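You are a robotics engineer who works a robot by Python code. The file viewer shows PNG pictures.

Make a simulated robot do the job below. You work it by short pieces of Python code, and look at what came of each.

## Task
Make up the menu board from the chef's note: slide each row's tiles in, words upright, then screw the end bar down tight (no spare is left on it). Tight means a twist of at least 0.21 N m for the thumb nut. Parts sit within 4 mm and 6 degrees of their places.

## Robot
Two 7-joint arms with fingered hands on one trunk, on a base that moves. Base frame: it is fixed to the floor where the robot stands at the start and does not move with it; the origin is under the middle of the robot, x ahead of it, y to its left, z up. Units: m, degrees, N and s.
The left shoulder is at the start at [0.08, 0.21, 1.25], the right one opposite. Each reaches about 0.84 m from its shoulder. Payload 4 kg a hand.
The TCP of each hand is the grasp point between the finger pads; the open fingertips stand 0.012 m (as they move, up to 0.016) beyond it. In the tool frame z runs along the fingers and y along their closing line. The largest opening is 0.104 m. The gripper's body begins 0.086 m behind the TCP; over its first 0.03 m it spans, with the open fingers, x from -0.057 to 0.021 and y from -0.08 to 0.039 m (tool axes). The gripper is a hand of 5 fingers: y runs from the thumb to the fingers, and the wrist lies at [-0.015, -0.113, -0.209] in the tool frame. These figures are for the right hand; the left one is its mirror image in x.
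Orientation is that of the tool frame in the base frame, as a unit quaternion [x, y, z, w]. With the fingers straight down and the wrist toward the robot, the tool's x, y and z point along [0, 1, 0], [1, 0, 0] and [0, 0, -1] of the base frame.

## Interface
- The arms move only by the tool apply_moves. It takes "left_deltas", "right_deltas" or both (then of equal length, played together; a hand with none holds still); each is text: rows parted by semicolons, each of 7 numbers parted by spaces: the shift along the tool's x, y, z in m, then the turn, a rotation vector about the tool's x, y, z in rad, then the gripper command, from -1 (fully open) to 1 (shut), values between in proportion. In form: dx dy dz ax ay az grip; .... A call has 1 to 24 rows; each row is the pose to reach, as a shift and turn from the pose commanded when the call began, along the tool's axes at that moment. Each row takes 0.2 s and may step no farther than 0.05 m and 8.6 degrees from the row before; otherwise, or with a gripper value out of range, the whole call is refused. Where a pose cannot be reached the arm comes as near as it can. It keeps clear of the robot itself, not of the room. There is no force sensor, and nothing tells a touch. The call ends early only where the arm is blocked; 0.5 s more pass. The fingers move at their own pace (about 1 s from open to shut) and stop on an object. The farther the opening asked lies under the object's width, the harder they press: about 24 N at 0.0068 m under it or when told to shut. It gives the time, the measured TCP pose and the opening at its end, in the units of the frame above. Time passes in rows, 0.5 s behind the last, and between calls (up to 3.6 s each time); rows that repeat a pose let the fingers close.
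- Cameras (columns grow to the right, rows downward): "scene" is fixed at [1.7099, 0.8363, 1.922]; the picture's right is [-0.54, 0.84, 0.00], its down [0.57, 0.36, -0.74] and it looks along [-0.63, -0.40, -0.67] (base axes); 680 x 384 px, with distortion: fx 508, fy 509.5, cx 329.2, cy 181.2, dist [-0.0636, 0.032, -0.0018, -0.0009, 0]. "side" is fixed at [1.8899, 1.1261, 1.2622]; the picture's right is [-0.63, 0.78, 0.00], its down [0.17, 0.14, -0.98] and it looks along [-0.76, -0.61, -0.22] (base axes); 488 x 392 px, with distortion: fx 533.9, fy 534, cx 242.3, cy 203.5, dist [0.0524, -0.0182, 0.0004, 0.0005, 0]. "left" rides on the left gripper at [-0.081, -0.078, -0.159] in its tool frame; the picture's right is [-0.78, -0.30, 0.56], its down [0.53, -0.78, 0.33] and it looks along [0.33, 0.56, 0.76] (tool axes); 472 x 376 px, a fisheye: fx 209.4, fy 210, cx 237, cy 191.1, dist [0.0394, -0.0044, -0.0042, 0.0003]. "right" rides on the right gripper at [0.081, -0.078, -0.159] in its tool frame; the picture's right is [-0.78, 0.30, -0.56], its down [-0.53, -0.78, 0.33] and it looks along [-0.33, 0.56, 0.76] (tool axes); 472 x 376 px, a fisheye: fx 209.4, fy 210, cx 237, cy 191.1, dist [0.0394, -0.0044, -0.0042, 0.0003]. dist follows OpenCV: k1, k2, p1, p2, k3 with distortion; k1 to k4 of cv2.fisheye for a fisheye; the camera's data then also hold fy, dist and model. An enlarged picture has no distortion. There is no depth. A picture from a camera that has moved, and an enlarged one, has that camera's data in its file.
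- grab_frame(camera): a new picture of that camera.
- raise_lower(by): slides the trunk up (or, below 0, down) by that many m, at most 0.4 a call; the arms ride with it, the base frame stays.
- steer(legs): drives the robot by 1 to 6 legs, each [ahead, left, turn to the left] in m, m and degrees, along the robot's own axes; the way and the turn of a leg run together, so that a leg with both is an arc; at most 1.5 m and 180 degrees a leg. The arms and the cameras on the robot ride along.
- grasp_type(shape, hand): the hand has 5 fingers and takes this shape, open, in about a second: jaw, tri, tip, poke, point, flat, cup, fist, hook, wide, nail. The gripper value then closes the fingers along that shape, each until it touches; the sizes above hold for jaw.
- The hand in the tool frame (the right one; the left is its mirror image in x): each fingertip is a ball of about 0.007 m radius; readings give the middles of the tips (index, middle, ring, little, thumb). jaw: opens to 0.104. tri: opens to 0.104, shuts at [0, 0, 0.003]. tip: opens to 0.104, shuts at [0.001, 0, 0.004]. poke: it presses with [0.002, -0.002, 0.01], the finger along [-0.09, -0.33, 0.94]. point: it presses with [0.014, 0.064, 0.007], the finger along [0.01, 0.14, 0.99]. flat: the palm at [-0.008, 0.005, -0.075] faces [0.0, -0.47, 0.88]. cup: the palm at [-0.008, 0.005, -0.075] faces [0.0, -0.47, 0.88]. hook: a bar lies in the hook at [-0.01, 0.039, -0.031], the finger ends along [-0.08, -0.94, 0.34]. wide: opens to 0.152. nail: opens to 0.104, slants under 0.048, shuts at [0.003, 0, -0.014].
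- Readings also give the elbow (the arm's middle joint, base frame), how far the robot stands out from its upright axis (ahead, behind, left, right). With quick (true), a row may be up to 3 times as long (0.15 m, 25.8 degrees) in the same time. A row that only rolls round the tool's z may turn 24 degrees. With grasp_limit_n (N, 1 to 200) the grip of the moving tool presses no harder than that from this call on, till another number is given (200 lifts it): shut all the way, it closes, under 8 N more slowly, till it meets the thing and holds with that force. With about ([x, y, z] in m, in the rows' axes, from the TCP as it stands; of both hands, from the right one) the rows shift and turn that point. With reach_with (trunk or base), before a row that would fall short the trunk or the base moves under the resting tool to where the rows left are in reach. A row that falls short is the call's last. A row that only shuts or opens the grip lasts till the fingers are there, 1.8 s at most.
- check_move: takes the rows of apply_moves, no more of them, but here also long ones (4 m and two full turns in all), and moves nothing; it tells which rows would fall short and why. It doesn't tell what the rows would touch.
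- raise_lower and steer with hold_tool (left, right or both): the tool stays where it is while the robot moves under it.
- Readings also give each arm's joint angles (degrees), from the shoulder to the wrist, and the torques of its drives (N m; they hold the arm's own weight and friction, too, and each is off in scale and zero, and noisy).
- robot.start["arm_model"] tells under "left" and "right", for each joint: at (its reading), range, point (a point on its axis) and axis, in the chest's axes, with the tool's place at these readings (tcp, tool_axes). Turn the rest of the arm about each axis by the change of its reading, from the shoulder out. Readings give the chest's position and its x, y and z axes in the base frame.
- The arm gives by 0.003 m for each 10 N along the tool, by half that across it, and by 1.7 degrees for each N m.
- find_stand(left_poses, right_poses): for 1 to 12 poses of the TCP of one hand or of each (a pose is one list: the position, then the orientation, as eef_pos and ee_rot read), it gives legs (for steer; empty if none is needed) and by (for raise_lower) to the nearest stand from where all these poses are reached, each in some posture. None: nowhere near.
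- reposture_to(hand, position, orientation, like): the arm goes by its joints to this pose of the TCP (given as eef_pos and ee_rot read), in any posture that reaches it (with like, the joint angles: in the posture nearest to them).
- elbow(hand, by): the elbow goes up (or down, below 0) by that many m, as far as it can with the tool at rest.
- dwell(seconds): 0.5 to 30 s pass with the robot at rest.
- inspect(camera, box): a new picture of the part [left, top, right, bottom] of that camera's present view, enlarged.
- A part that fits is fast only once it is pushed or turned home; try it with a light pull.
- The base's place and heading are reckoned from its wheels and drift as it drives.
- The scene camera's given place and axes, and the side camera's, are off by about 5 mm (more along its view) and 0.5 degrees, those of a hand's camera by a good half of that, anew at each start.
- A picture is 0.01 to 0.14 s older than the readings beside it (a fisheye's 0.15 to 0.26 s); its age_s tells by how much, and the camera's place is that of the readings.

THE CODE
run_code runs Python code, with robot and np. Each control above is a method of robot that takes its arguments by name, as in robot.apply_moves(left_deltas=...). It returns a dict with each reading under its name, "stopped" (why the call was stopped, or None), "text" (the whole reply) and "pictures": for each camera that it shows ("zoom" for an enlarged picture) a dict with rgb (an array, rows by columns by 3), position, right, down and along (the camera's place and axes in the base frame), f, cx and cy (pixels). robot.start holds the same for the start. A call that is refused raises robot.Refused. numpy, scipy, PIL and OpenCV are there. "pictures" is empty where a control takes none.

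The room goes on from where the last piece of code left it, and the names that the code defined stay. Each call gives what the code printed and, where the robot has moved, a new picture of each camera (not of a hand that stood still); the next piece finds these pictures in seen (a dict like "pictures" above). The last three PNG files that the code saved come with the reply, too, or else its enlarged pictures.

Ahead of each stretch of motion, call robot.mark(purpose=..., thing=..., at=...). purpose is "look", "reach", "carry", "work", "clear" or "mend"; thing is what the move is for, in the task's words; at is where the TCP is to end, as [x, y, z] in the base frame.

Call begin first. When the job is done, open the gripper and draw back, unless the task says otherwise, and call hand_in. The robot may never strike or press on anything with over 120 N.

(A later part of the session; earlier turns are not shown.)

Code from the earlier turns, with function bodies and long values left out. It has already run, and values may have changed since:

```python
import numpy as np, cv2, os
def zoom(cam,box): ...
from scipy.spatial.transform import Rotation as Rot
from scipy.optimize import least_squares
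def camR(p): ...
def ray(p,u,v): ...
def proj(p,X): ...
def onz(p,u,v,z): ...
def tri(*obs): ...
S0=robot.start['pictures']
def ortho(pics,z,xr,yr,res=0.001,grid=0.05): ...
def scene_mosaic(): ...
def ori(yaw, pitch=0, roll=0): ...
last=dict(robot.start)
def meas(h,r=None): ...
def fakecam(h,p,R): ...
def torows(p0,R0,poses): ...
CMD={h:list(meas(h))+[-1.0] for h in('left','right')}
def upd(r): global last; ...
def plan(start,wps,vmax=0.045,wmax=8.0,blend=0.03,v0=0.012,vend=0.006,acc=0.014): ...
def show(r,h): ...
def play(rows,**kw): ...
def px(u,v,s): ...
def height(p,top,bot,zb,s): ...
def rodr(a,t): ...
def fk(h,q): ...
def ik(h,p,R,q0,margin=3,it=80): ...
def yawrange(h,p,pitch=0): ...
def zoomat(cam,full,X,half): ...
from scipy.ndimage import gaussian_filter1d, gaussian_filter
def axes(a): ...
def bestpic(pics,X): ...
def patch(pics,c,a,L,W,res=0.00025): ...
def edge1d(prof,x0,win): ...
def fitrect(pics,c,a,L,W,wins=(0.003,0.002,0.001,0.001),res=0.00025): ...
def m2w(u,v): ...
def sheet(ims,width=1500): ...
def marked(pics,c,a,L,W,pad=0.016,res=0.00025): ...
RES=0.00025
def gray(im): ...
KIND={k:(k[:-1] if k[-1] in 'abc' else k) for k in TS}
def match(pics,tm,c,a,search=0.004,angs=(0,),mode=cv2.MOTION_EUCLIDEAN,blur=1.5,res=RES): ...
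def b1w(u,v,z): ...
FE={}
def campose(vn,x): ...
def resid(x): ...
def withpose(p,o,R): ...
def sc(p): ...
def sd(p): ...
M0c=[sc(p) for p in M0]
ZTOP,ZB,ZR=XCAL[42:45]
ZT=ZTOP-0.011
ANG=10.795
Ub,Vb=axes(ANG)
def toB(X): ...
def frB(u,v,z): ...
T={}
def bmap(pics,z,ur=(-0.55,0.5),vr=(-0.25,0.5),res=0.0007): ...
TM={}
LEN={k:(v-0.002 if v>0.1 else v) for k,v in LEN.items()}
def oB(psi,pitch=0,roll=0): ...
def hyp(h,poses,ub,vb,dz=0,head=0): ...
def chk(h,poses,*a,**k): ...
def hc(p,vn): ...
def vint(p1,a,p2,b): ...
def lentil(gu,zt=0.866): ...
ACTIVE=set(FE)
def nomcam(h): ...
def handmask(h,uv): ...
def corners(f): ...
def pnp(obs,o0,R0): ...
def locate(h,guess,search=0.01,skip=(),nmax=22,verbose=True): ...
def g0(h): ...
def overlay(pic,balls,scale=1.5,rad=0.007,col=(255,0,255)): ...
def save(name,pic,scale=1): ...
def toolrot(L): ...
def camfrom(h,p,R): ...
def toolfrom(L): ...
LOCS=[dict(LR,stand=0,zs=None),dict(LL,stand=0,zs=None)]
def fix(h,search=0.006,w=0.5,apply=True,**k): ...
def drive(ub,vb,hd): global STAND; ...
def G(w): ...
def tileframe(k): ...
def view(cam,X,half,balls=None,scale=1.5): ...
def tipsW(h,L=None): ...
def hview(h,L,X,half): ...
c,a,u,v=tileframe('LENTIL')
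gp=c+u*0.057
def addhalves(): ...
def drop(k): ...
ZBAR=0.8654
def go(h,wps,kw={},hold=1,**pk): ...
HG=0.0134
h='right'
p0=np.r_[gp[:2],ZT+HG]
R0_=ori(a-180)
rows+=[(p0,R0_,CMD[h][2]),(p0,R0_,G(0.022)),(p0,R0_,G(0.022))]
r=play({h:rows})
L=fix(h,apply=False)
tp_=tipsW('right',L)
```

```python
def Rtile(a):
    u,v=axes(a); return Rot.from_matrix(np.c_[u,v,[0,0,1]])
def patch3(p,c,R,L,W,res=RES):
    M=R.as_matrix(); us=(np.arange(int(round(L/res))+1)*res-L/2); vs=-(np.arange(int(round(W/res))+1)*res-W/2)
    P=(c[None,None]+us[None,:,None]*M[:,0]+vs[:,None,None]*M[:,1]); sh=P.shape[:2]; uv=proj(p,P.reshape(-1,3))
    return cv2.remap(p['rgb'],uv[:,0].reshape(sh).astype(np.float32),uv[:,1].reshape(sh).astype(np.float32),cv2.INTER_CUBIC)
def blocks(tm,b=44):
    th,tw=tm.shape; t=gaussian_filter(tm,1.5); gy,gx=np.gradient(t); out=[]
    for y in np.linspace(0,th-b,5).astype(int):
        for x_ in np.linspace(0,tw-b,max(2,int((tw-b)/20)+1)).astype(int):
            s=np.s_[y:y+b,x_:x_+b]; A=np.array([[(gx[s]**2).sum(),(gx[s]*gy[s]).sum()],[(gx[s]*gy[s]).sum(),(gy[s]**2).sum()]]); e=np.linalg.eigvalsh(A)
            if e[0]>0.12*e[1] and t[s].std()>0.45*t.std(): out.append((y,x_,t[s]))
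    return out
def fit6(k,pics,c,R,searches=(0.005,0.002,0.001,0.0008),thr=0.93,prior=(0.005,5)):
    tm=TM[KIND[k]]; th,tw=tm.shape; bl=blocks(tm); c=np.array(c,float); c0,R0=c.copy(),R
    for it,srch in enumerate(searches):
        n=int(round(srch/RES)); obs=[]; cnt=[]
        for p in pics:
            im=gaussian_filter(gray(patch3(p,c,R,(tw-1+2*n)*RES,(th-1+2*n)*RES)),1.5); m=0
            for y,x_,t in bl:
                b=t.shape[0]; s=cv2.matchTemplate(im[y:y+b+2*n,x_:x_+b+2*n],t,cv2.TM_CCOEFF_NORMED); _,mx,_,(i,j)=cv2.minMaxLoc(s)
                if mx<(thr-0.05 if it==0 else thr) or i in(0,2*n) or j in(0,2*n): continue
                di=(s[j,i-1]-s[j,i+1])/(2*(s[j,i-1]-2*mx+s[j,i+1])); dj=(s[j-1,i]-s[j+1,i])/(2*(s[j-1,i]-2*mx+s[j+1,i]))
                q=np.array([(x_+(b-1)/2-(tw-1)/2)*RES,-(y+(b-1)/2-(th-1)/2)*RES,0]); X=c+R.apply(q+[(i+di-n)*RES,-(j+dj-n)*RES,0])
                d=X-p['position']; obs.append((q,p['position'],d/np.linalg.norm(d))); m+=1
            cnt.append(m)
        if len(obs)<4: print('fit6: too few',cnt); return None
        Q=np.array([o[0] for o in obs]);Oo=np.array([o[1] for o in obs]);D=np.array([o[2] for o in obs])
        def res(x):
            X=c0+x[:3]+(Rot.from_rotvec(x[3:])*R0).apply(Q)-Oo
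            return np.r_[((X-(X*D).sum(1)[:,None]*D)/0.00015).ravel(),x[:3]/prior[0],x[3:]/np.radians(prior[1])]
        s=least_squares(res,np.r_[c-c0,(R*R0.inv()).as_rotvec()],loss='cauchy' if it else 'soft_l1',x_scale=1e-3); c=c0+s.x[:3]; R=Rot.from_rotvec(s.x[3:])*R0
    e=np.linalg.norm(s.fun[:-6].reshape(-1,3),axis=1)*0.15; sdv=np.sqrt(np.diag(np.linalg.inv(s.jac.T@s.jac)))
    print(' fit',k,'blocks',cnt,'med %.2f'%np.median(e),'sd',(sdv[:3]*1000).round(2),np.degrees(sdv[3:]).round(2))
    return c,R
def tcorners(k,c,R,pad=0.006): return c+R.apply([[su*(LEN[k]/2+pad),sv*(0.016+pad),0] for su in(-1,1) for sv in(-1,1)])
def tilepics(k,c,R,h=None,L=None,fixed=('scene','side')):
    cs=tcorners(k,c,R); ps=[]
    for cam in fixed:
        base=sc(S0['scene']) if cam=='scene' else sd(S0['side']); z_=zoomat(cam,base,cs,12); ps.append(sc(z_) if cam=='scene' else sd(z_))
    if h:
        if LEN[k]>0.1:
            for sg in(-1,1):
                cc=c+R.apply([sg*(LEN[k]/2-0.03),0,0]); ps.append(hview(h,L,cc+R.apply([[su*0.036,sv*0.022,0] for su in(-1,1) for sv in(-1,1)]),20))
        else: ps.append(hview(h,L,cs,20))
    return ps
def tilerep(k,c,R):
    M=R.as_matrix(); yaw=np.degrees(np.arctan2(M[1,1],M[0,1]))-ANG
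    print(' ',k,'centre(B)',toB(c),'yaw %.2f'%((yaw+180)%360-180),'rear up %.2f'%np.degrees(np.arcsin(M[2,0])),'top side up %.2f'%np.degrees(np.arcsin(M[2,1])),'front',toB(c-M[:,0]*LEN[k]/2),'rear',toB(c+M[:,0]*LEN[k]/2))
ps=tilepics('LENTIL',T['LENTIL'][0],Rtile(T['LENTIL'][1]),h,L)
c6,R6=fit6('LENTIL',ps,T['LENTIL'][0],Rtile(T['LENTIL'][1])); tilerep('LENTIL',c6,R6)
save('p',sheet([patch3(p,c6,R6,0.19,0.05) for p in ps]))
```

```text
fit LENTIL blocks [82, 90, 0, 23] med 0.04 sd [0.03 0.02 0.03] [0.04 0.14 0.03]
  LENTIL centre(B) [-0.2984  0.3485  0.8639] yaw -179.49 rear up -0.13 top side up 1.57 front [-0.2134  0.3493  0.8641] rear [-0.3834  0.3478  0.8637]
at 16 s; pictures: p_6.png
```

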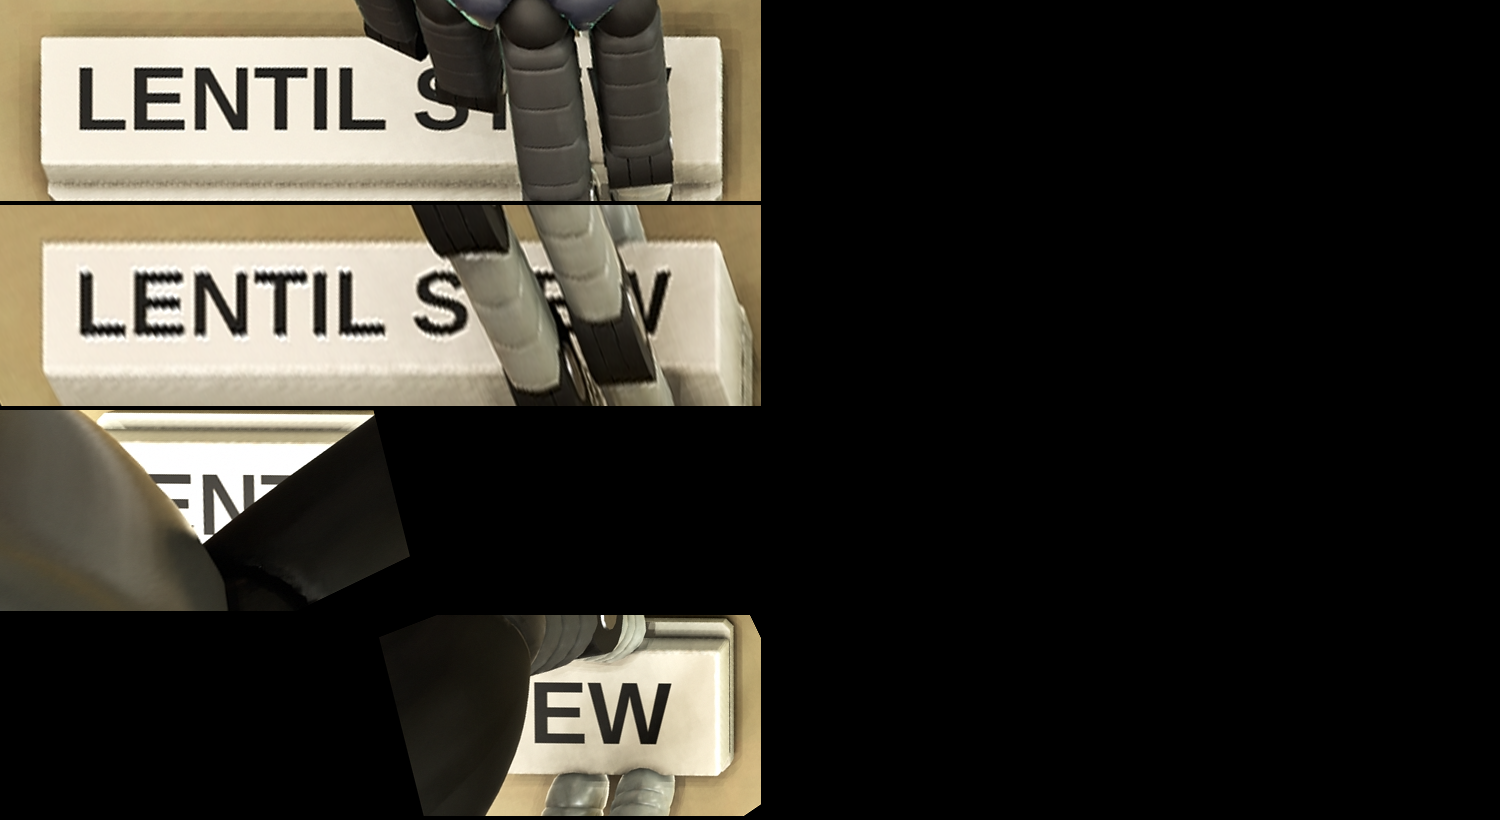

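```python
drop('LENTIL')
def rel(h,c,R): p,Rh=CMD[h][:2]; return Rh.inv().apply(c-p),Rh.inv()*R
def held(h): p,Rh=CMD[h][:2]; return p+Rh.apply(HOLD[h][0]),Rh*HOLD[h][1]
HOLD={h:rel(h,c6,R6)}
robot.mark(purpose='carry',thing='LENTIL STEW tile',at=[float(v) for v in frB(0.033,0.092,ZB+HG)])
r=go(h,[(CMD[h][0]+[0,0,0.04]-Vb*0.004,None,None)],v0=0.004,acc=0.006); print(r['right_fingertips'])
def meastile(h,k,L=None,fixed=('scene','side'),**kw):
    c,R=held(h); ps=tilepics(k,c,R,h if L else None,L,fixed); f=fit6(k,ps,c,R,**kw)
    if f is None: return ps
    tilerep(k,*f); HOLD[h]=rel(h,*f); print('  in hand',(HOLD[h][0]*1000).round(1),np.degrees((HOLD[h][1]).as_rotvec()).round(1)); return ps
print(HOLD[h][0]*1000)
ps=meastile(h,'LENTIL',searches=(0.012,0.004,0.001,0.0008))
save('p',sheet([overlay(p,[]) for p in ps]))
```

```text
right t 17.6 pos [1.0385 0.6021 0.9056] err mm [ 4.5 -4.3 -0.2] rot err [-0.23 -0.1  -0.12] open 0.027 q [-30.8, 65.9, 21.1, 22.7, -44.6, -58.7, 45.0] 
[[0.0081, 0.0194, 0.0044], [-0.0083, 0.02, 0.0041], [-0.0257, -0.0043, -0.0647], [-0.037, -0.0066, -0.0697], [0.0002, -0.0218, 0.0032]]
[-57.0357   0.8678   1.8247]
 fit LENTIL blocks [86, 92] med 0.04 sd [0.04 0.02 0.03] [0.04 0.13 0.04]
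  LENTIL centre(B) [-0.2982  0.3432  0.8986] yaw 179.66 rear up 5.56 top side up 1.33 front [-0.2136  0.3425  0.8904] rear [-0.3828  0.3439  0.9069]
  in hand [-57.2  -0.5   7.1] [-178.5   -0.2    8.7]
at 18 s; pictures: scene, right, side, p_7.png
```

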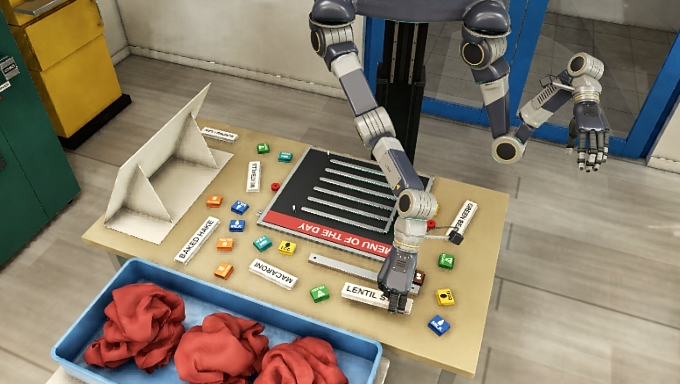

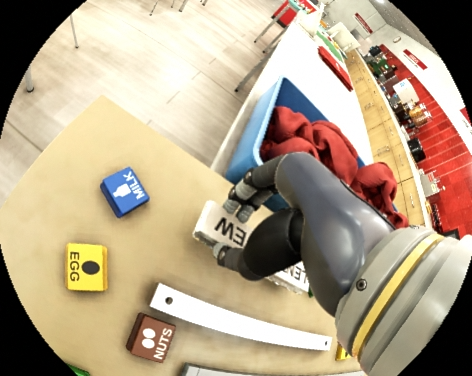

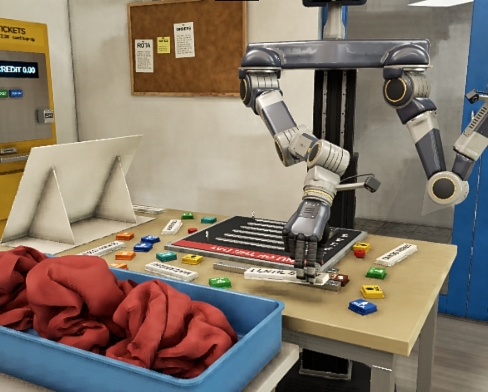

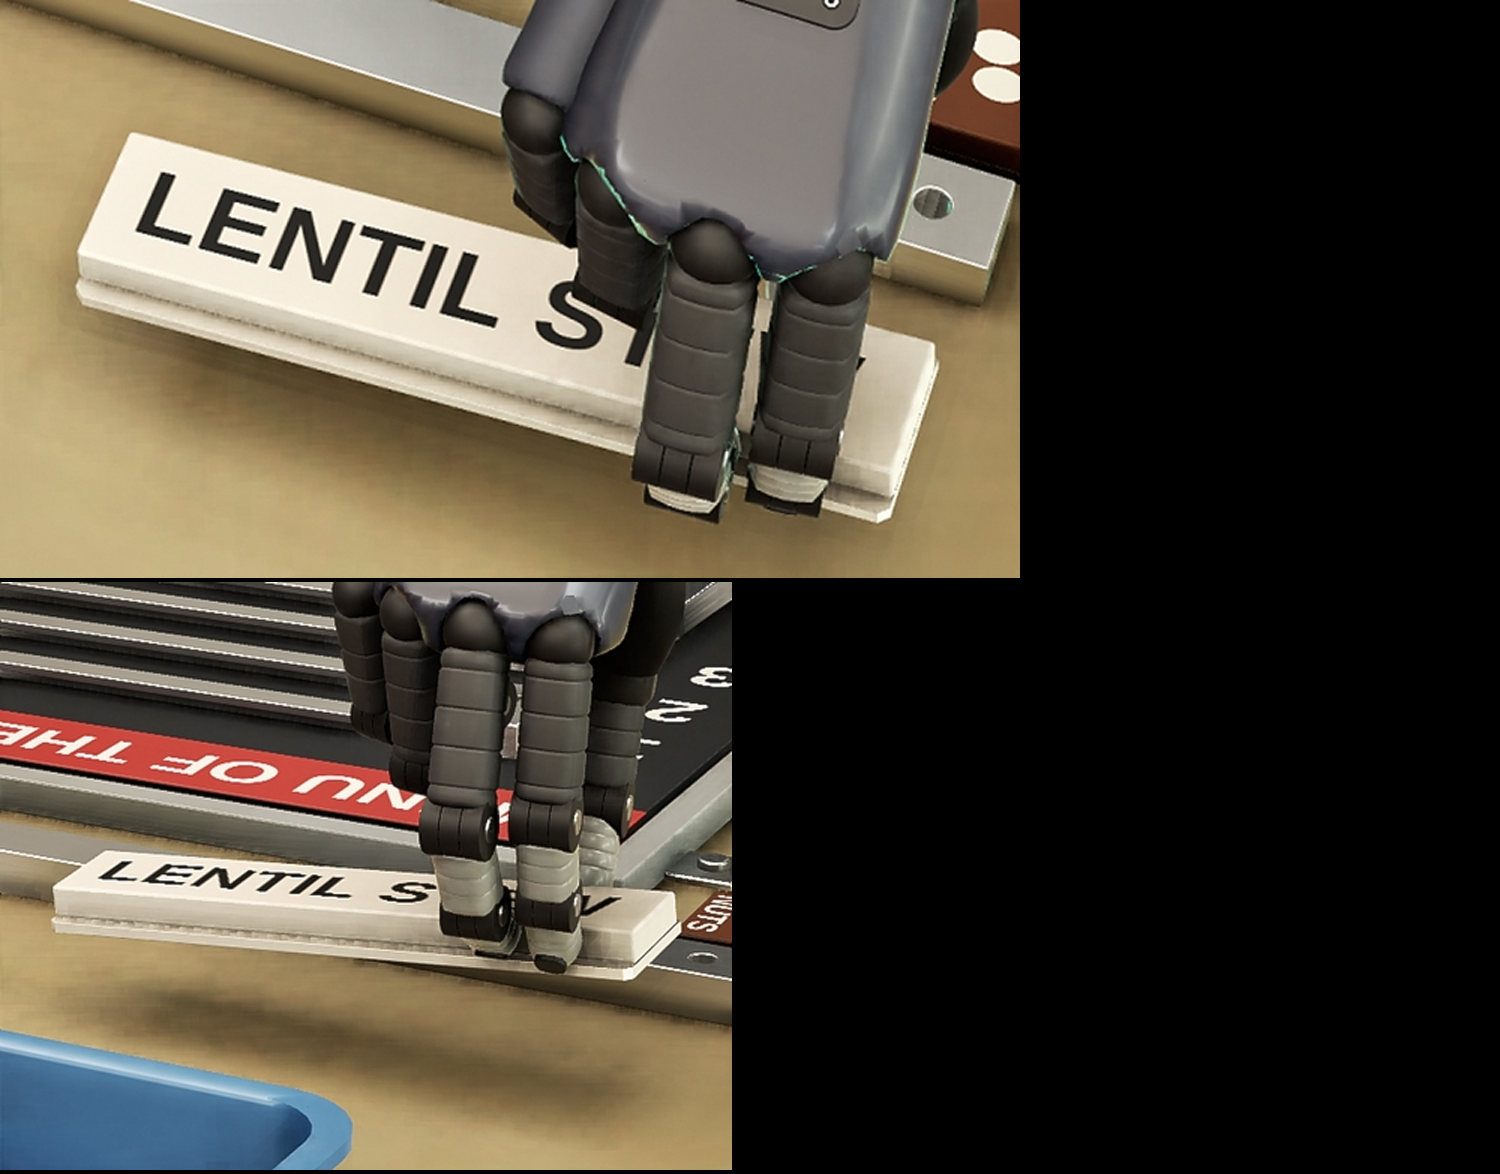

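```python
r=upd(robot.dwell(seconds=0.5)); print(r['time'],r['right_fingertips'],r['right_opening'])
ps=meastile(h,'LENTIL',searches=(0.008,0.003,0.001,0.0008))
save('p',sheet([overlay(ps[1],[])]))
```

```text
18.1 [[0.0081, 0.0194, 0.0044], [-0.0083, 0.02, 0.0041], [-0.0257, -0.0043, -0.0647], [-0.037, -0.0066, -0.0697], [0.0002, -0.0218, 0.0032]] 0.027
 fit LENTIL blocks [86, 92] med 0.03 sd [0.04 0.02 0.03] [0.04 0.12 0.04]
  LENTIL centre(B) [-0.2981  0.3434  0.8989] yaw 179.66 rear up 5.55 top side up 1.30 front [-0.2135  0.3427  0.8906] rear [-0.3827  0.3441  0.9071]
  in hand [-57.3  -0.3   6.9] [-178.5   -0.2    8.7]
at 18 s; pictures: scene, side, p_8.png
```

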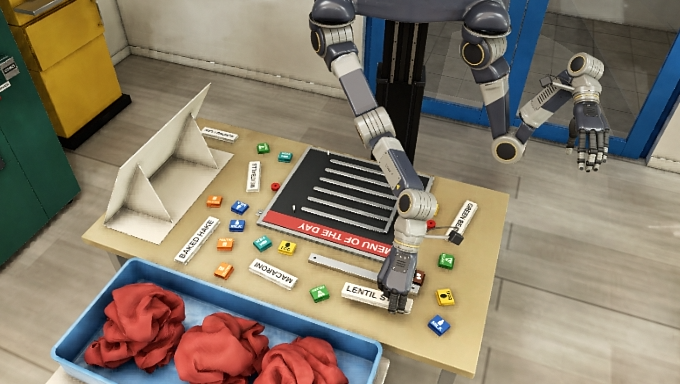

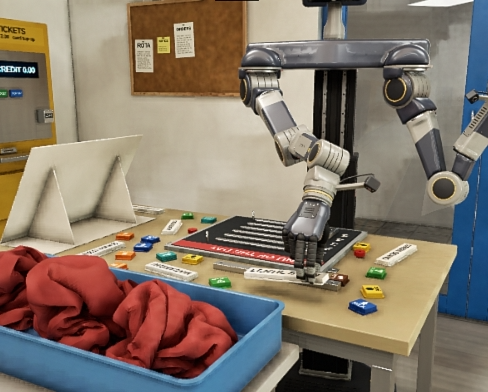

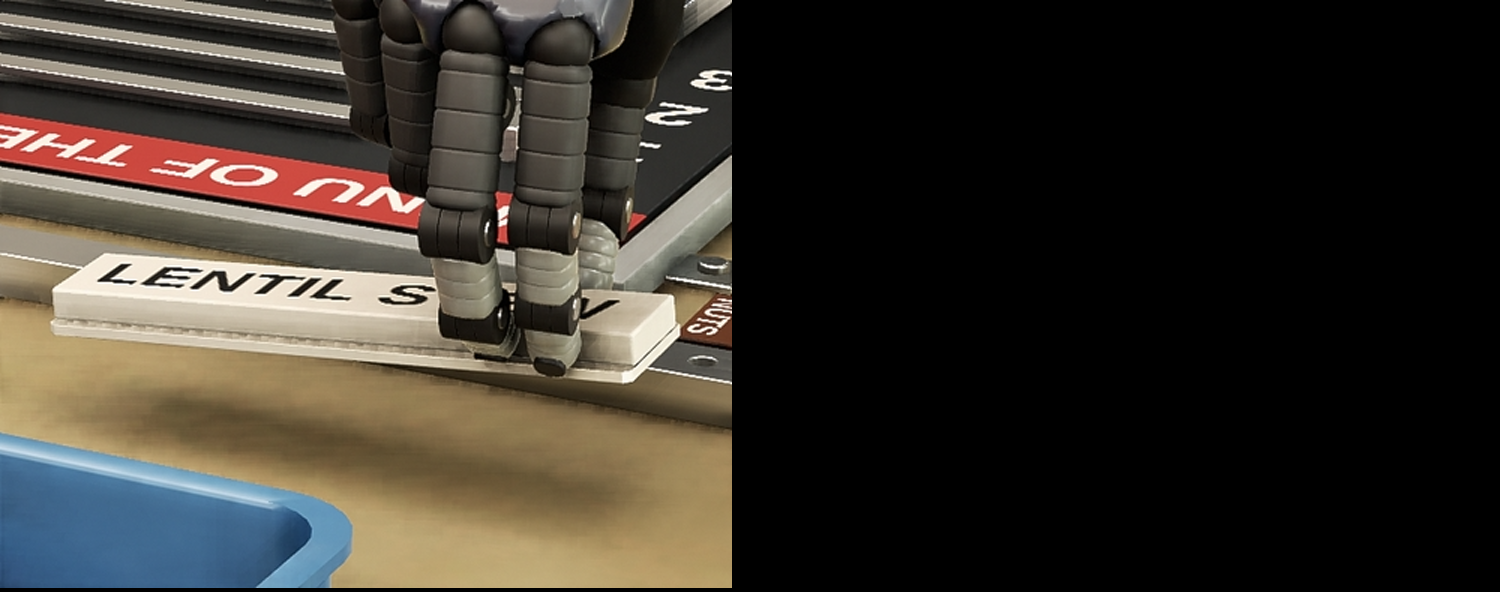

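```python
ROWV={1:0.092,2:0.046,3:0.0,4:-0.046,5:-0.092}
def tilepose(k,ufront,v,dz=0.0,pitch=0.0,yaw=0.0,roll=0.0):
    R=Rtile(ANG+yaw)*Rot.from_euler('y',-pitch,degrees=True)*Rot.from_euler('x',roll,degrees=True)
    return frB(ufront,v,ZB+0.011+dz)+R.apply([LEN[k]/2,0,0]),R
def handfor(h,c,R):
    Rh=R*HOLD[h][1].inv(); return c-Rh.apply(HOLD[h][0]),Rh
def chkrows(h,rows,n=22):
    idx=np.unique(np.linspace(0,len(rows)-1,min(n,len(rows))).round().astype(int)); return chk(h,[rows[i] for i in idx])
ph,Rh=handfor(h,*tilepose('LENTIL',0.007,ROWV[1],0.016,1.5)); print(toB(ph),(Rh*oB(180).inv()).as_rotvec(degrees=True))
wps=[(frB(-0.335,0.32,0.965),oB(8),None),(frB(-0.18,0.245,0.975),oB(62),None),(frB(0.01,0.16,0.97),oB(122),None),(ph+[0,0,0.035],Rh,None),(ph,Rh,None,0.015)]
rows=plan(CMD[h],wps,vmax=0.038,wmax=7.5,blend=0.05,vend=0.003); print(len(rows))
ins=[handfor(h,*tilepose('LENTIL',u_,ROWV[1],0,1.0))+(0,) for u_ in(0.005,-0.05,-0.11)]
print(chk(h,[rows[i] for i in range(1,len(rows),2)]+[rows[-1]]+ins))
```

```text
[0.1497 0.0919 0.8974] [3.737  2.0333 0.1017]
29
every row is in reach
at 18 s; pictures: scene, side
```

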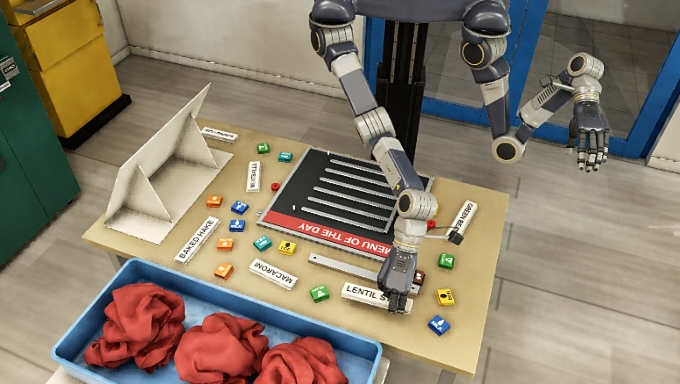

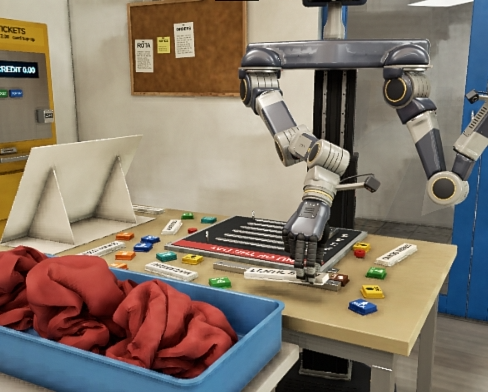

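```python
SP=[frB(0.355+(0.49-0.355)*t,v,1.118-(1.118-0.853)*t) for t in np.linspace(0,1,14) for v in np.linspace(-0.045,0.375,22)]
for v in(0.04,0.29):
    SP+=[frB(0.32+(0.385-0.32)*t,v,0.853+(1.06-0.853)*t) for t in np.linspace(0,1,14)]
SP=np.array(SP)
def segd(a,b,P=SP):
    d=b-a; t=np.clip((P-a)@d/(d@d+1e-12),0,1); return np.linalg.norm(P-a-t[:,None]*d,axis=1).min()
def chest(h):
    # chest frame placed so that the model's TCP agrees with the tracked one
    p,R,_,_=fk(h,last[h+'_joint angles']); Rc=Rot.from_euler('z',last['robot x, y, heading'][2],degrees=True); return CMD[h][0]-Rc.apply(p),Rc
def clear(h,q,ch):
    p,R,axs,pts=fk(h,q); Wp=ch[0]+ch[1].apply(pts); tcp=ch[0]+ch[1].apply(p); cam=ch[0]+ch[1].apply(p+R@nomcam(h))
    d=min(segd(Wp[1],Wp[3])-0.055,segd(Wp[3],Wp[5])-0.055,segd(Wp[5],tcp+[0,0,0.08])-0.045,segd(cam,cam+1e-3)-0.035)
    return d,toB(Wp[3])
def sim(h,rows,ch=None,q=None,every=3,quiet=False):
    ch=ch or chest(h); q=np.array(last[h+'_joint angles']) if q is None else q; out=[]
    for i,(p,R,g) in enumerate(rows):
        q,ok=ik(h,ch[1].inv().apply(p-ch[0]),ch[1].inv()*R,q); d,e=clear(h,q,ch); out.append((d,e,q,ok))
        if not quiet and (i%every==0 or i==len(rows)-1): print(i,ok,'clear %.3f'%d,'elbow',e.round(2),q.round())
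    return out
def swivel(h,p,R,q,ch=None):
    ch=ch or chest(h); pl,Rl=ch[1].inv().apply(p-ch[0]),ch[1].inv()*R
    for sg in(1,-1):
        qq=q.copy(); prev=None
        for k in range(14):
            pp,RR,axs,pts=fk(h,qq); J=np.vstack([np.cross(axs,pp-pts).T,axs.T]); n=np.linalg.svd(J)[2][-1]
            n=n*sg*np.sign(n[2]) if prev is None else n*np.sign(n@prev); prev=n
            q2,ok=ik(h,pl,Rl,qq+n*12,margin=0)
            if not ok or np.abs(q2-qq).max()<2: break
            qq=q2
            if k%2: d,e=clear(h,qq,ch); print('   swivel',sg,'clear %.3f'%d,e.round(2),qq.round())
o=sim(h,rows); swivel(h,rows[-1][0],rows[-1][1],o[-1][2])
```

```text
0 True clear 0.333 elbow [-0.17 -0.03  1.1 ] [-32.  63.  23.  32. -42. -62.  37.]
3 True clear 0.333 elbow [-0.15 -0.06  1.05] [-35.  53.  28.  62. -25. -73.   3.]
6 True clear 0.333 elbow [-0.12 -0.06  1.03] [-29.  46.  31.  78.  -5. -85. -29.]
9 True clear 0.329 elbow [-0.09 -0.04  1.02] [ -20.   44.   33.   83.    9. -101.  -55.]
12 True clear 0.284 elbow [ 0.02 -0.02  1.  ] [  12.   40.    0.   83.   40. -112.  -65.]
15 True clear 0.169 elbow [ 0.15 -0.02  1.04] [  45.   48.  -41.   79.   73. -112.  -77.]
18 True clear 0.079 elbow [ 0.22 -0.03  1.1 ] [  59.   61.  -67.   75.   93. -112.  -99.]
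21 True clear 0.047 elbow [ 0.26 -0.04  1.15] [  65.   72.  -85.   74.  103. -112. -125.]
24 True clear 0.053 elbow [ 0.28 -0.05  1.19] [  69.   79.  -98.   76.  103. -112. -150.]
27 True clear 0.048 elbow [ 0.28 -0.05  1.19] [  70.   77. -102.   75.   98. -110. -158.]
28 True clear 0.046 elbow [ 0.28 -0.05  1.18] [  69.   76. -103.   75.   97. -109. -159.]
   swivel -1 clear 0.087 [ 0.27 -0.03  1.24] [  66.   86. -116.   75.  111.  -99. -161.]
   swivel -1 clear 0.098 [ 0.25 -0.01  1.29] [  60.   95. -130.   75.  124.  -89. -166.]
   swivel -1 clear 0.098 [0.22 0.02 1.32] [  53.  101. -143.   75.  136.  -82. -172.]
at 18 s; pictures: none, as the robot has not moved
```

```python
def trunk(by,hold=None):
    z0=last['chest position'][2]
    r=upd(robot.raise_lower(by=by) if hold is None else robot.raise_lower(by=by,hold_tool=hold))
    for hh in CMD:
        if hold not in(hh,'both'): CMD[hh][0]=CMD[hh][0]+[0,0,by]
    print('chest',z0,r['chest position'],r['stopped']); [show(r,hh) for hh in CMD]
trunk(0.07)
wps=[(frB(-0.23,0.26,0.975),oB(50),None),(frB(-0.08,0.17,0.975),oB(115),None),(frB(0.05,0.11,0.965),oB(168),None),(ph+[0,0,0.035],Rh,None),(ph,Rh,None,0.015)]
rows=plan(CMD[h],wps,vmax=0.038,wmax=7.5,blend=0.05,vend=0.003); print(len(rows))
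print(chk(h,[rows[i] for i in range(1,len(rows),2)]+[rows[-1]]+ins))
o=sim(h,rows)
```

```text
chest 1.2503 [0.4158, 0.2856, 1.3195] None
left t 19.5 pos [0.5507 0.8383 1.1692] err mm [-0.  -1.4 -2.2] rot err [ 0.02 -0.05  0.32] open 0.1039 q [54.6, 33.6, 16.9, 119.0, 49.6, -115.9, -33.5] 
right t 19.5 pos [1.0375 0.6022 0.9735] err mm [ 3.5 -4.2 -2.3] rot err [-0.23 -0.1  -0.12] open 0.0267 q [-31.2, 65.9, 23.0, 22.8, -46.2, -58.5, 44.7] 
30
every row is in reach
0 True clear 0.362 elbow [-0.17 -0.03  1.16] [-32.  62.  25.  31. -42. -59.  36.]
3 True clear 0.360 elbow [-0.14 -0.07  1.1 ] [-34.  48.  31.  60. -21. -65.  -3.]
6 True clear 0.354 elbow [-0.11 -0.08  1.08] [-30.  39.  33.  74.  -0. -77. -35.]
9 True clear 0.345 elbow [-0.08 -0.07  1.07] [-22.  37.  33.  78.  13. -92. -60.]
12 True clear 0.331 elbow [-0.06 -0.06  1.07] [ -13.   37.   31.   77.   20. -108.  -82.]
15 True clear 0.241 elbow [ 0.06 -0.04  1.07] [  25.   36.  -21.   75.   52. -112.  -87.]
18 True clear 0.147 elbow [ 0.15 -0.03  1.11] [  47.   47.  -56.   73.   76. -112. -101.]
21 True clear 0.098 elbow [ 0.21 -0.02  1.16] [  55.   59.  -78.   73.   88. -112. -120.]
24 True clear 0.079 elbow [ 0.25 -0.04  1.2 ] [  64.   66.  -92.   74.   90. -112. -144.]
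27 True clear 0.069 elbow [ 0.26 -0.06  1.2 ] [  69.   66.  -98.   70.   85. -110. -162.]
29 True clear 0.068 elbow [ 0.26 -0.06  1.19] [  68.   64.  -99.   67.   83. -108. -164.]
at 19 s; pictures: scene, right, left, side
```

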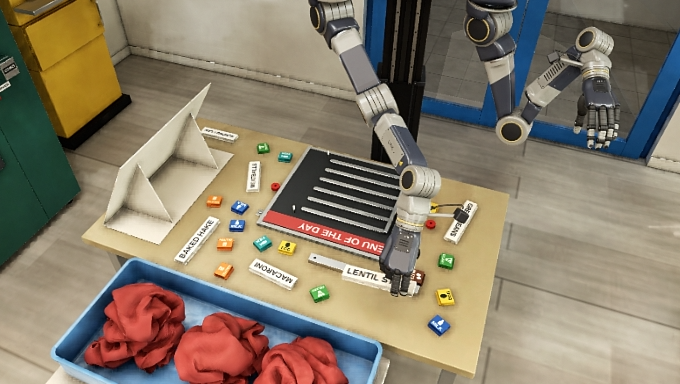

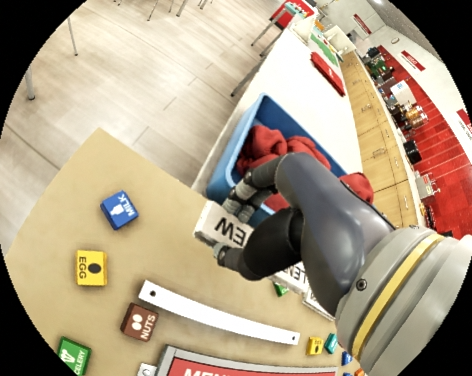

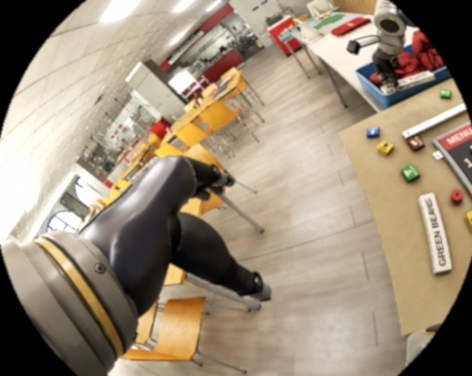

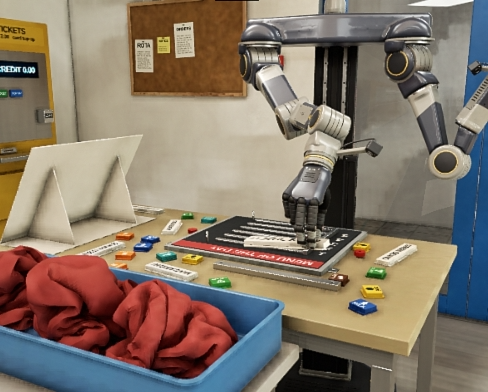

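```python
wps=[(frB(-0.23,0.26,0.975),oB(50),None),(frB(-0.08,0.17,0.975),oB(115),None),(frB(0.07,0.105,0.96),oB(170),None),(ph+[0,0,0.03],Rh,None),(ph,Rh,None,0.015)]
rows=plan(CMD[h],wps,vmax=0.042,wmax=8.3,blend=0.05,v0=0.02,vend=0.003); print(len(rows))
r=play({h:rows+[rows[-1]]}); print(toB(r['right_elbow']))
L=fix(h)
ps=meastile(h,'LENTIL',L,searches=(0.008,0.003,0.001,0.0008))
save('p',sheet([overlay(view('side',frB(0.02,0.09,ZB+0.01),0.05),[]),overlay(view('scene',frB(0.06,0.09,ZB+0.01),0.12),[]),overlay(hview(h,L,frB(0.0,0.04,ZB),30),[])]))
```

```text
26
right t 26.3 pos [0.8831 0.0602 0.8945] err mm [ 2.  -2.9 -2.9] rot err [-0.24 -0.31 -0.26] open 0.0269 q [67.2, 69.1, -107.6, 67.9, 92.0, -101.5, -161.9] 
[ 0.2702 -0.0428  1.2217]
right n 9 rms 0.07 worst GLUc 0.13 sd mm [0.35 0.26 0.39]
 TCP(B) [0.1501 0.0922 0.9026] minus cmd (u,v,z mm) [0.5 0.2 5.2] rot [ 0.21 -0.09 -0.21]
 fit LENTIL blocks [127, 0, 0, 0] med 0.02 sd [0.78 0.66 0.95] [0.11 0.16 0.1 ]
  LENTIL centre(B) [0.0913 0.0925 0.8929] yaw -0.21 rear up 2.28 top side up 1.45 front [0.0064 0.0929 0.8895] rear [0.1763 0.0921 0.8963]
  in hand [-58.   -0.6  13.8] [-177.1   -0.3    9.7]
at 26 s; pictures: scene, right, side, p_9.png
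```

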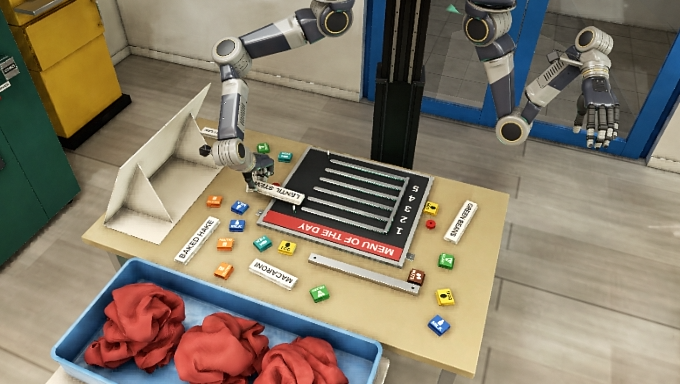

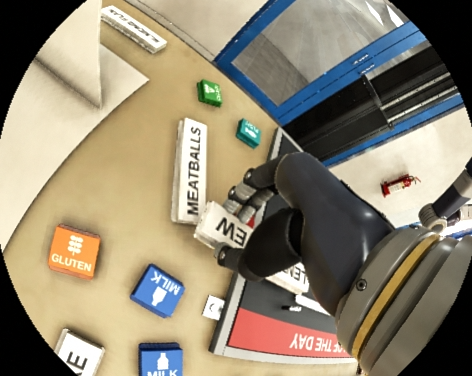

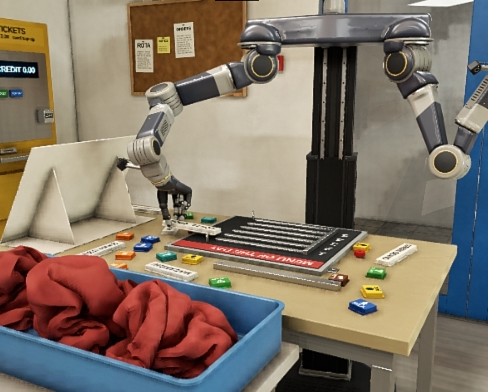

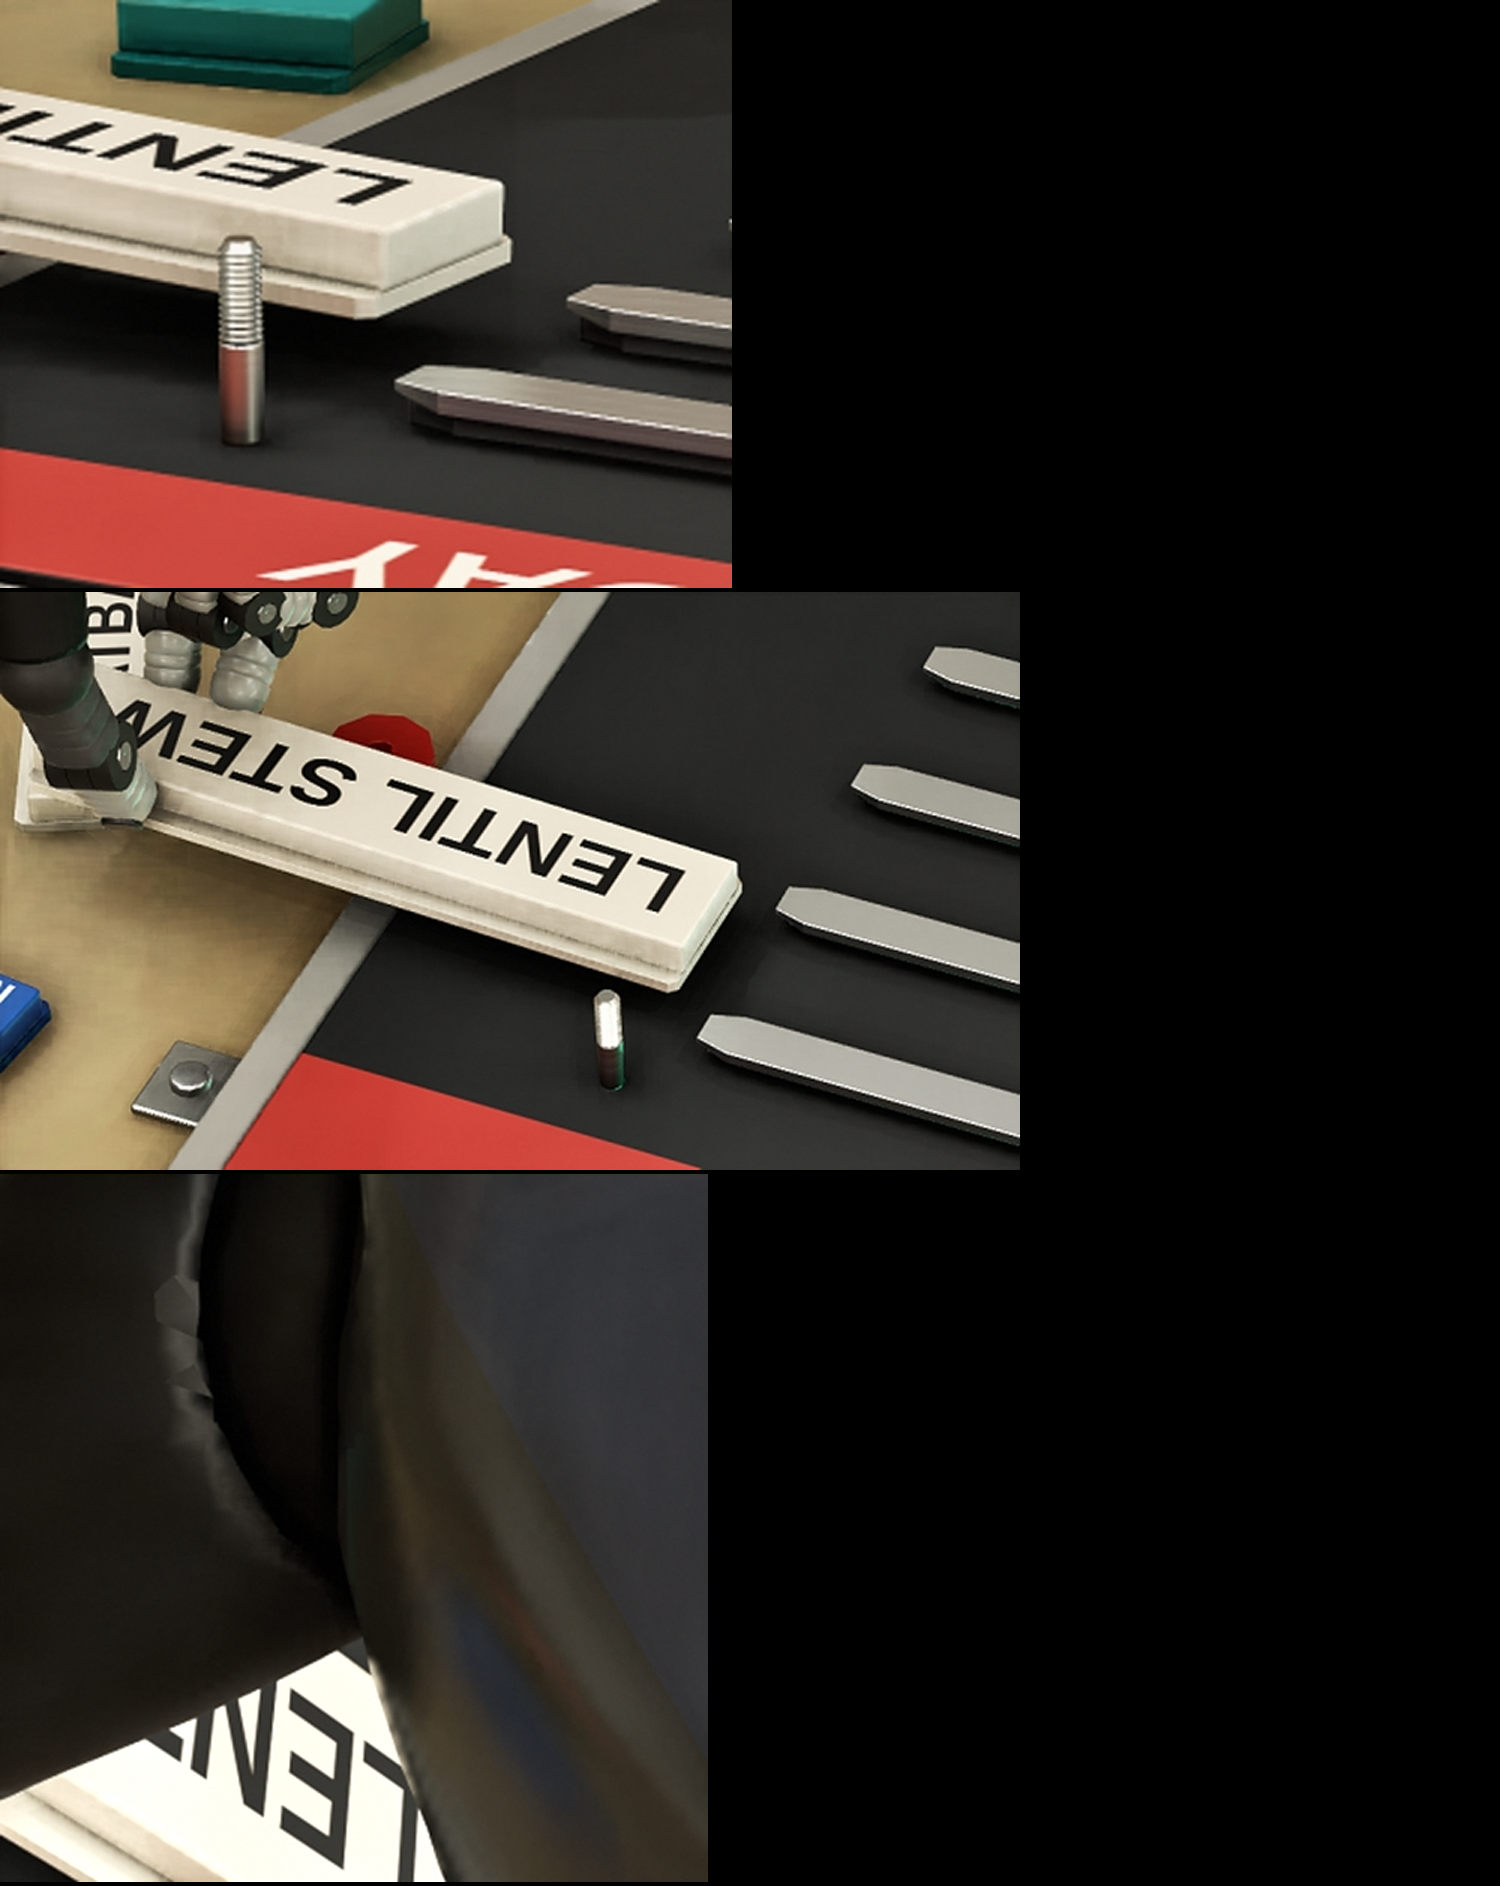

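```python
c,R=held(h); ps=tilepics('LENTIL',c,R)
f=fit6('LENTIL',ps,c+[0,0,0.001],R,searches=(0.012,0.004,0.001,0.0008)); tilerep('LENTIL',*f)
tp_=tipsW(h,L); print(last['right_fingertips'],L['given'][0]-L['o'],L['full']['age_s'])
save('p',sheet([overlay(view('side',L['p'],0.05),tp_),overlay(view('scene',L['p'],0.05),tp_),overlay(hview(h,L,L['p'],40),tp_),patch3(ps[1],*f,0.19,0.05)]))
```

```text
fit LENTIL blocks [128, 126] med 0.04 sd [0.03 0.02 0.02] [0.03 0.1  0.02]
  LENTIL centre(B) [0.0917 0.0922 0.8927] yaw -0.27 rear up 2.20 top side up 1.46 front [0.0067 0.0927 0.8894] rear [0.1766 0.0917 0.896 ]
[[0.0092, 0.0197, 0.0041], [-0.0099, 0.0196, 0.0036], [-0.0257, -0.0043, -0.0647], [-0.037, -0.0066, -0.0697], [-0.0006, -0.0207, 0.0024]] [-0.0001 -0.0064 -0.0059] 0.227
at 26 s; pictures: p_10.png
```

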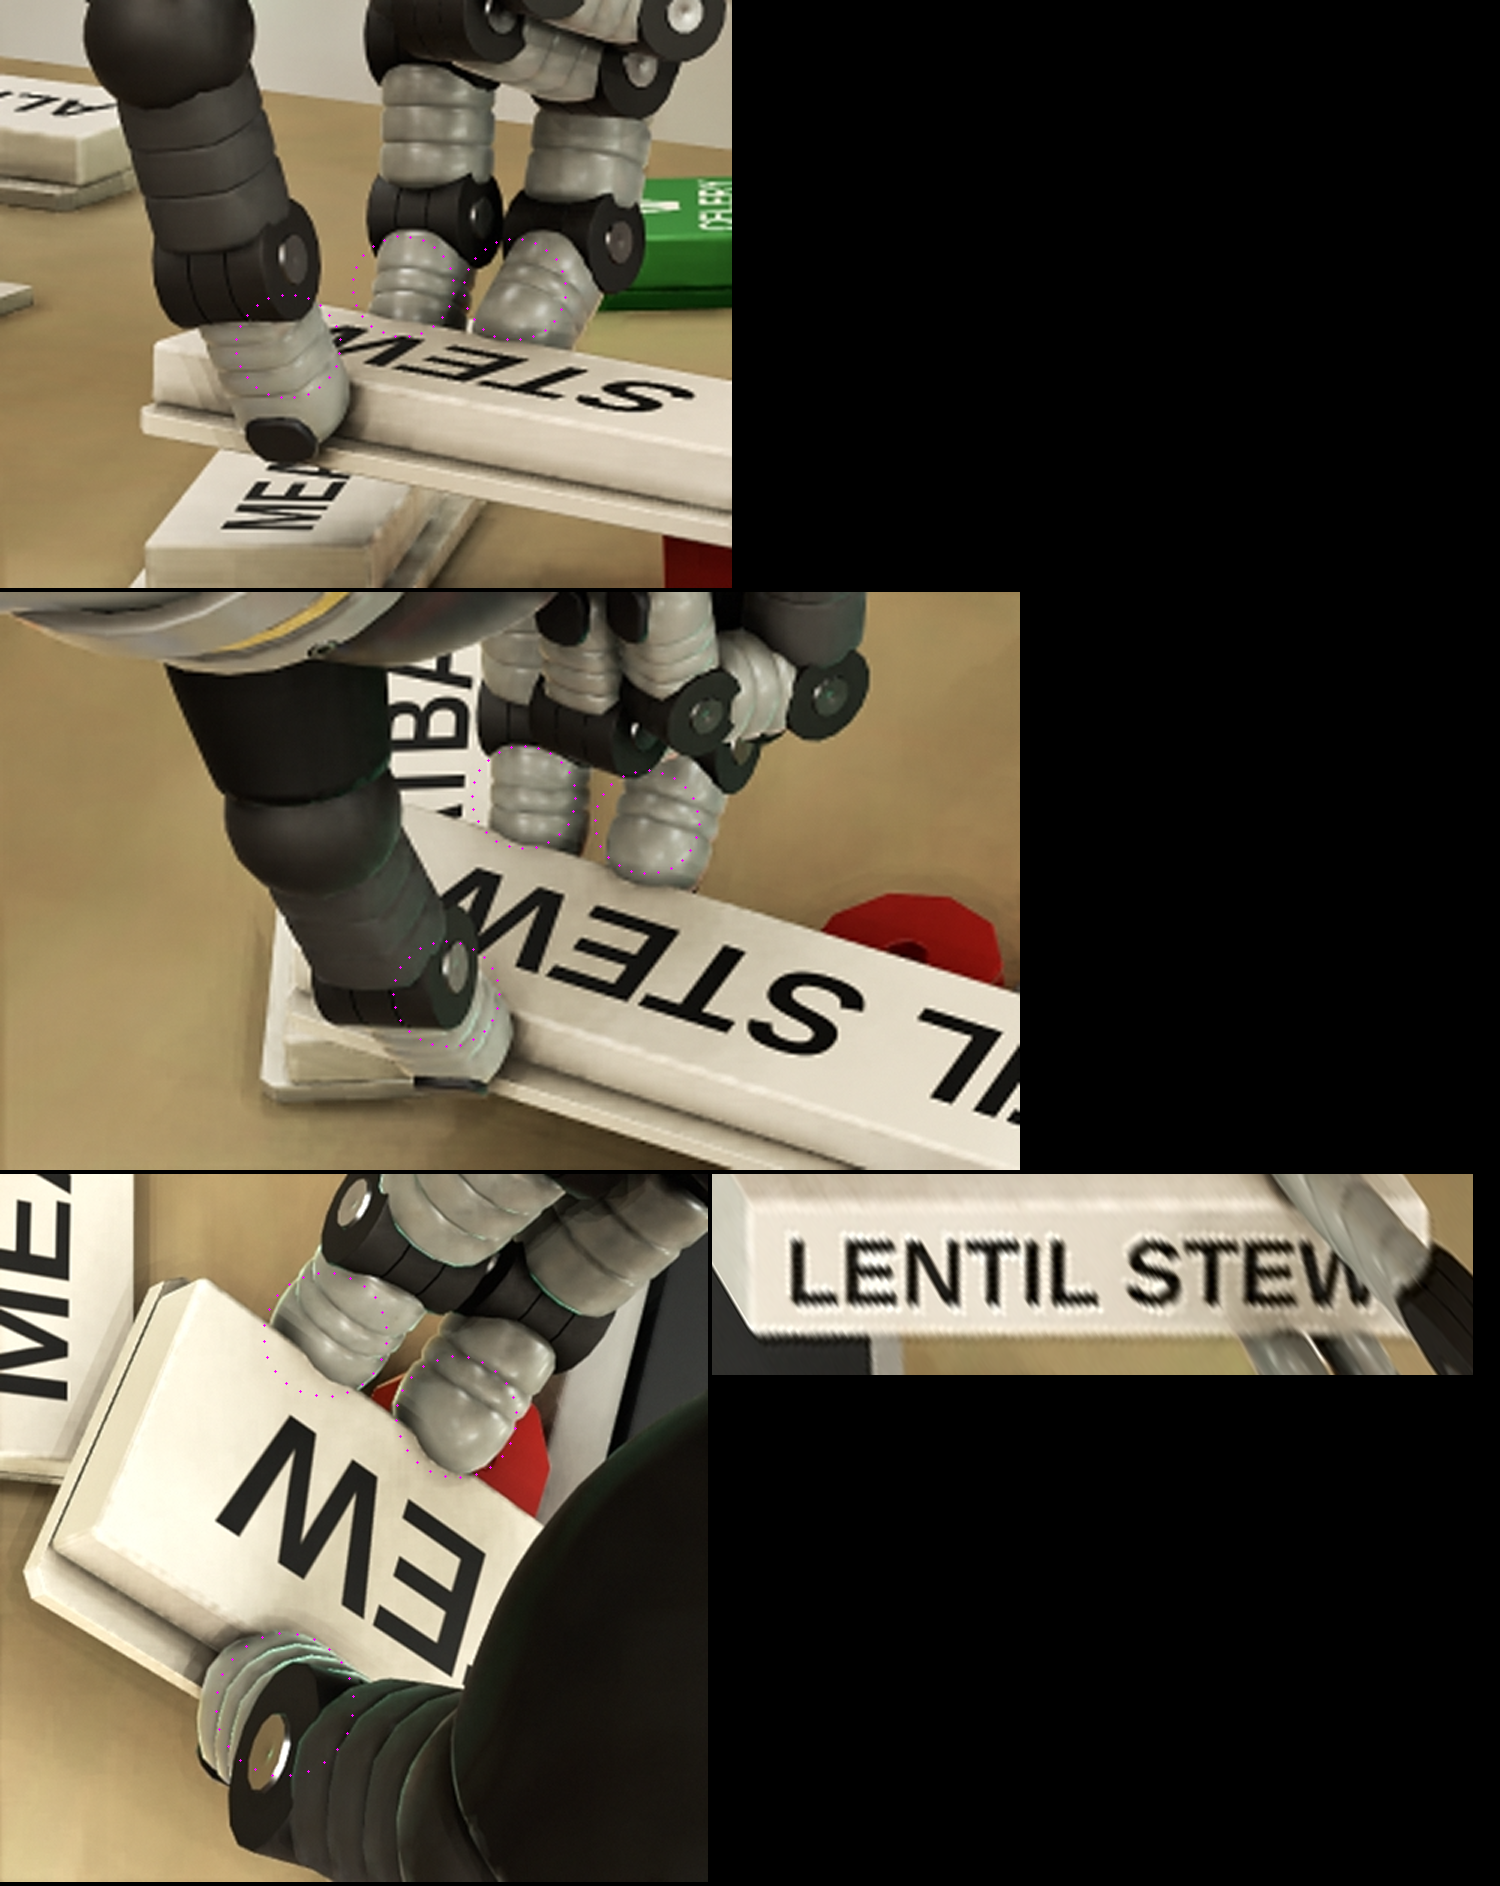

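```python
CMD[h][0]=CMD[h][0]-[0,0,0.006]; HOLD[h]=rel(h,*f); LOCS.pop()
p1,R1_=handfor(h,*tilepose('LENTIL',0.004,ROWV[1],0.0002,1.4))
r=go(h,[(p1,R1_,None)],hold=0,vmax=0.008,v0=0.004,vend=0.002,acc=0.003)
ps=meastile(h,'LENTIL')
save('p',sheet([overlay(view('side',frB(0.01,0.09,ZB+0.005),0.04),[]),overlay(view('side',frB(0.13,0.075,ZB+0.005),0.04),[])]))
```

```text
right t 27.1 pos [0.8829 0.0638 0.879 ] err mm [ 1.8 -1.5 -2.7] rot err [ 0.   -0.17 -0.24] open 0.0269 q [64.8, 67.2, -108.4, 63.2, 92.3, -100.6, -164.7] 
 fit LENTIL blocks [128, 114] med 0.04 sd [0.03 0.03 0.02] [0.03 0.1  0.02]
  LENTIL centre(B) [0.0886 0.0929 0.8787] yaw 0.02 rear up 1.00 top side up 0.11 front [0.0036 0.0929 0.8773] rear [0.1736 0.093  0.8802]
  in hand [-58.4  -1.1   7.9] [-177.    -0.4    9. ]
at 27 s; pictures: scene, right, side, p_11.png
```

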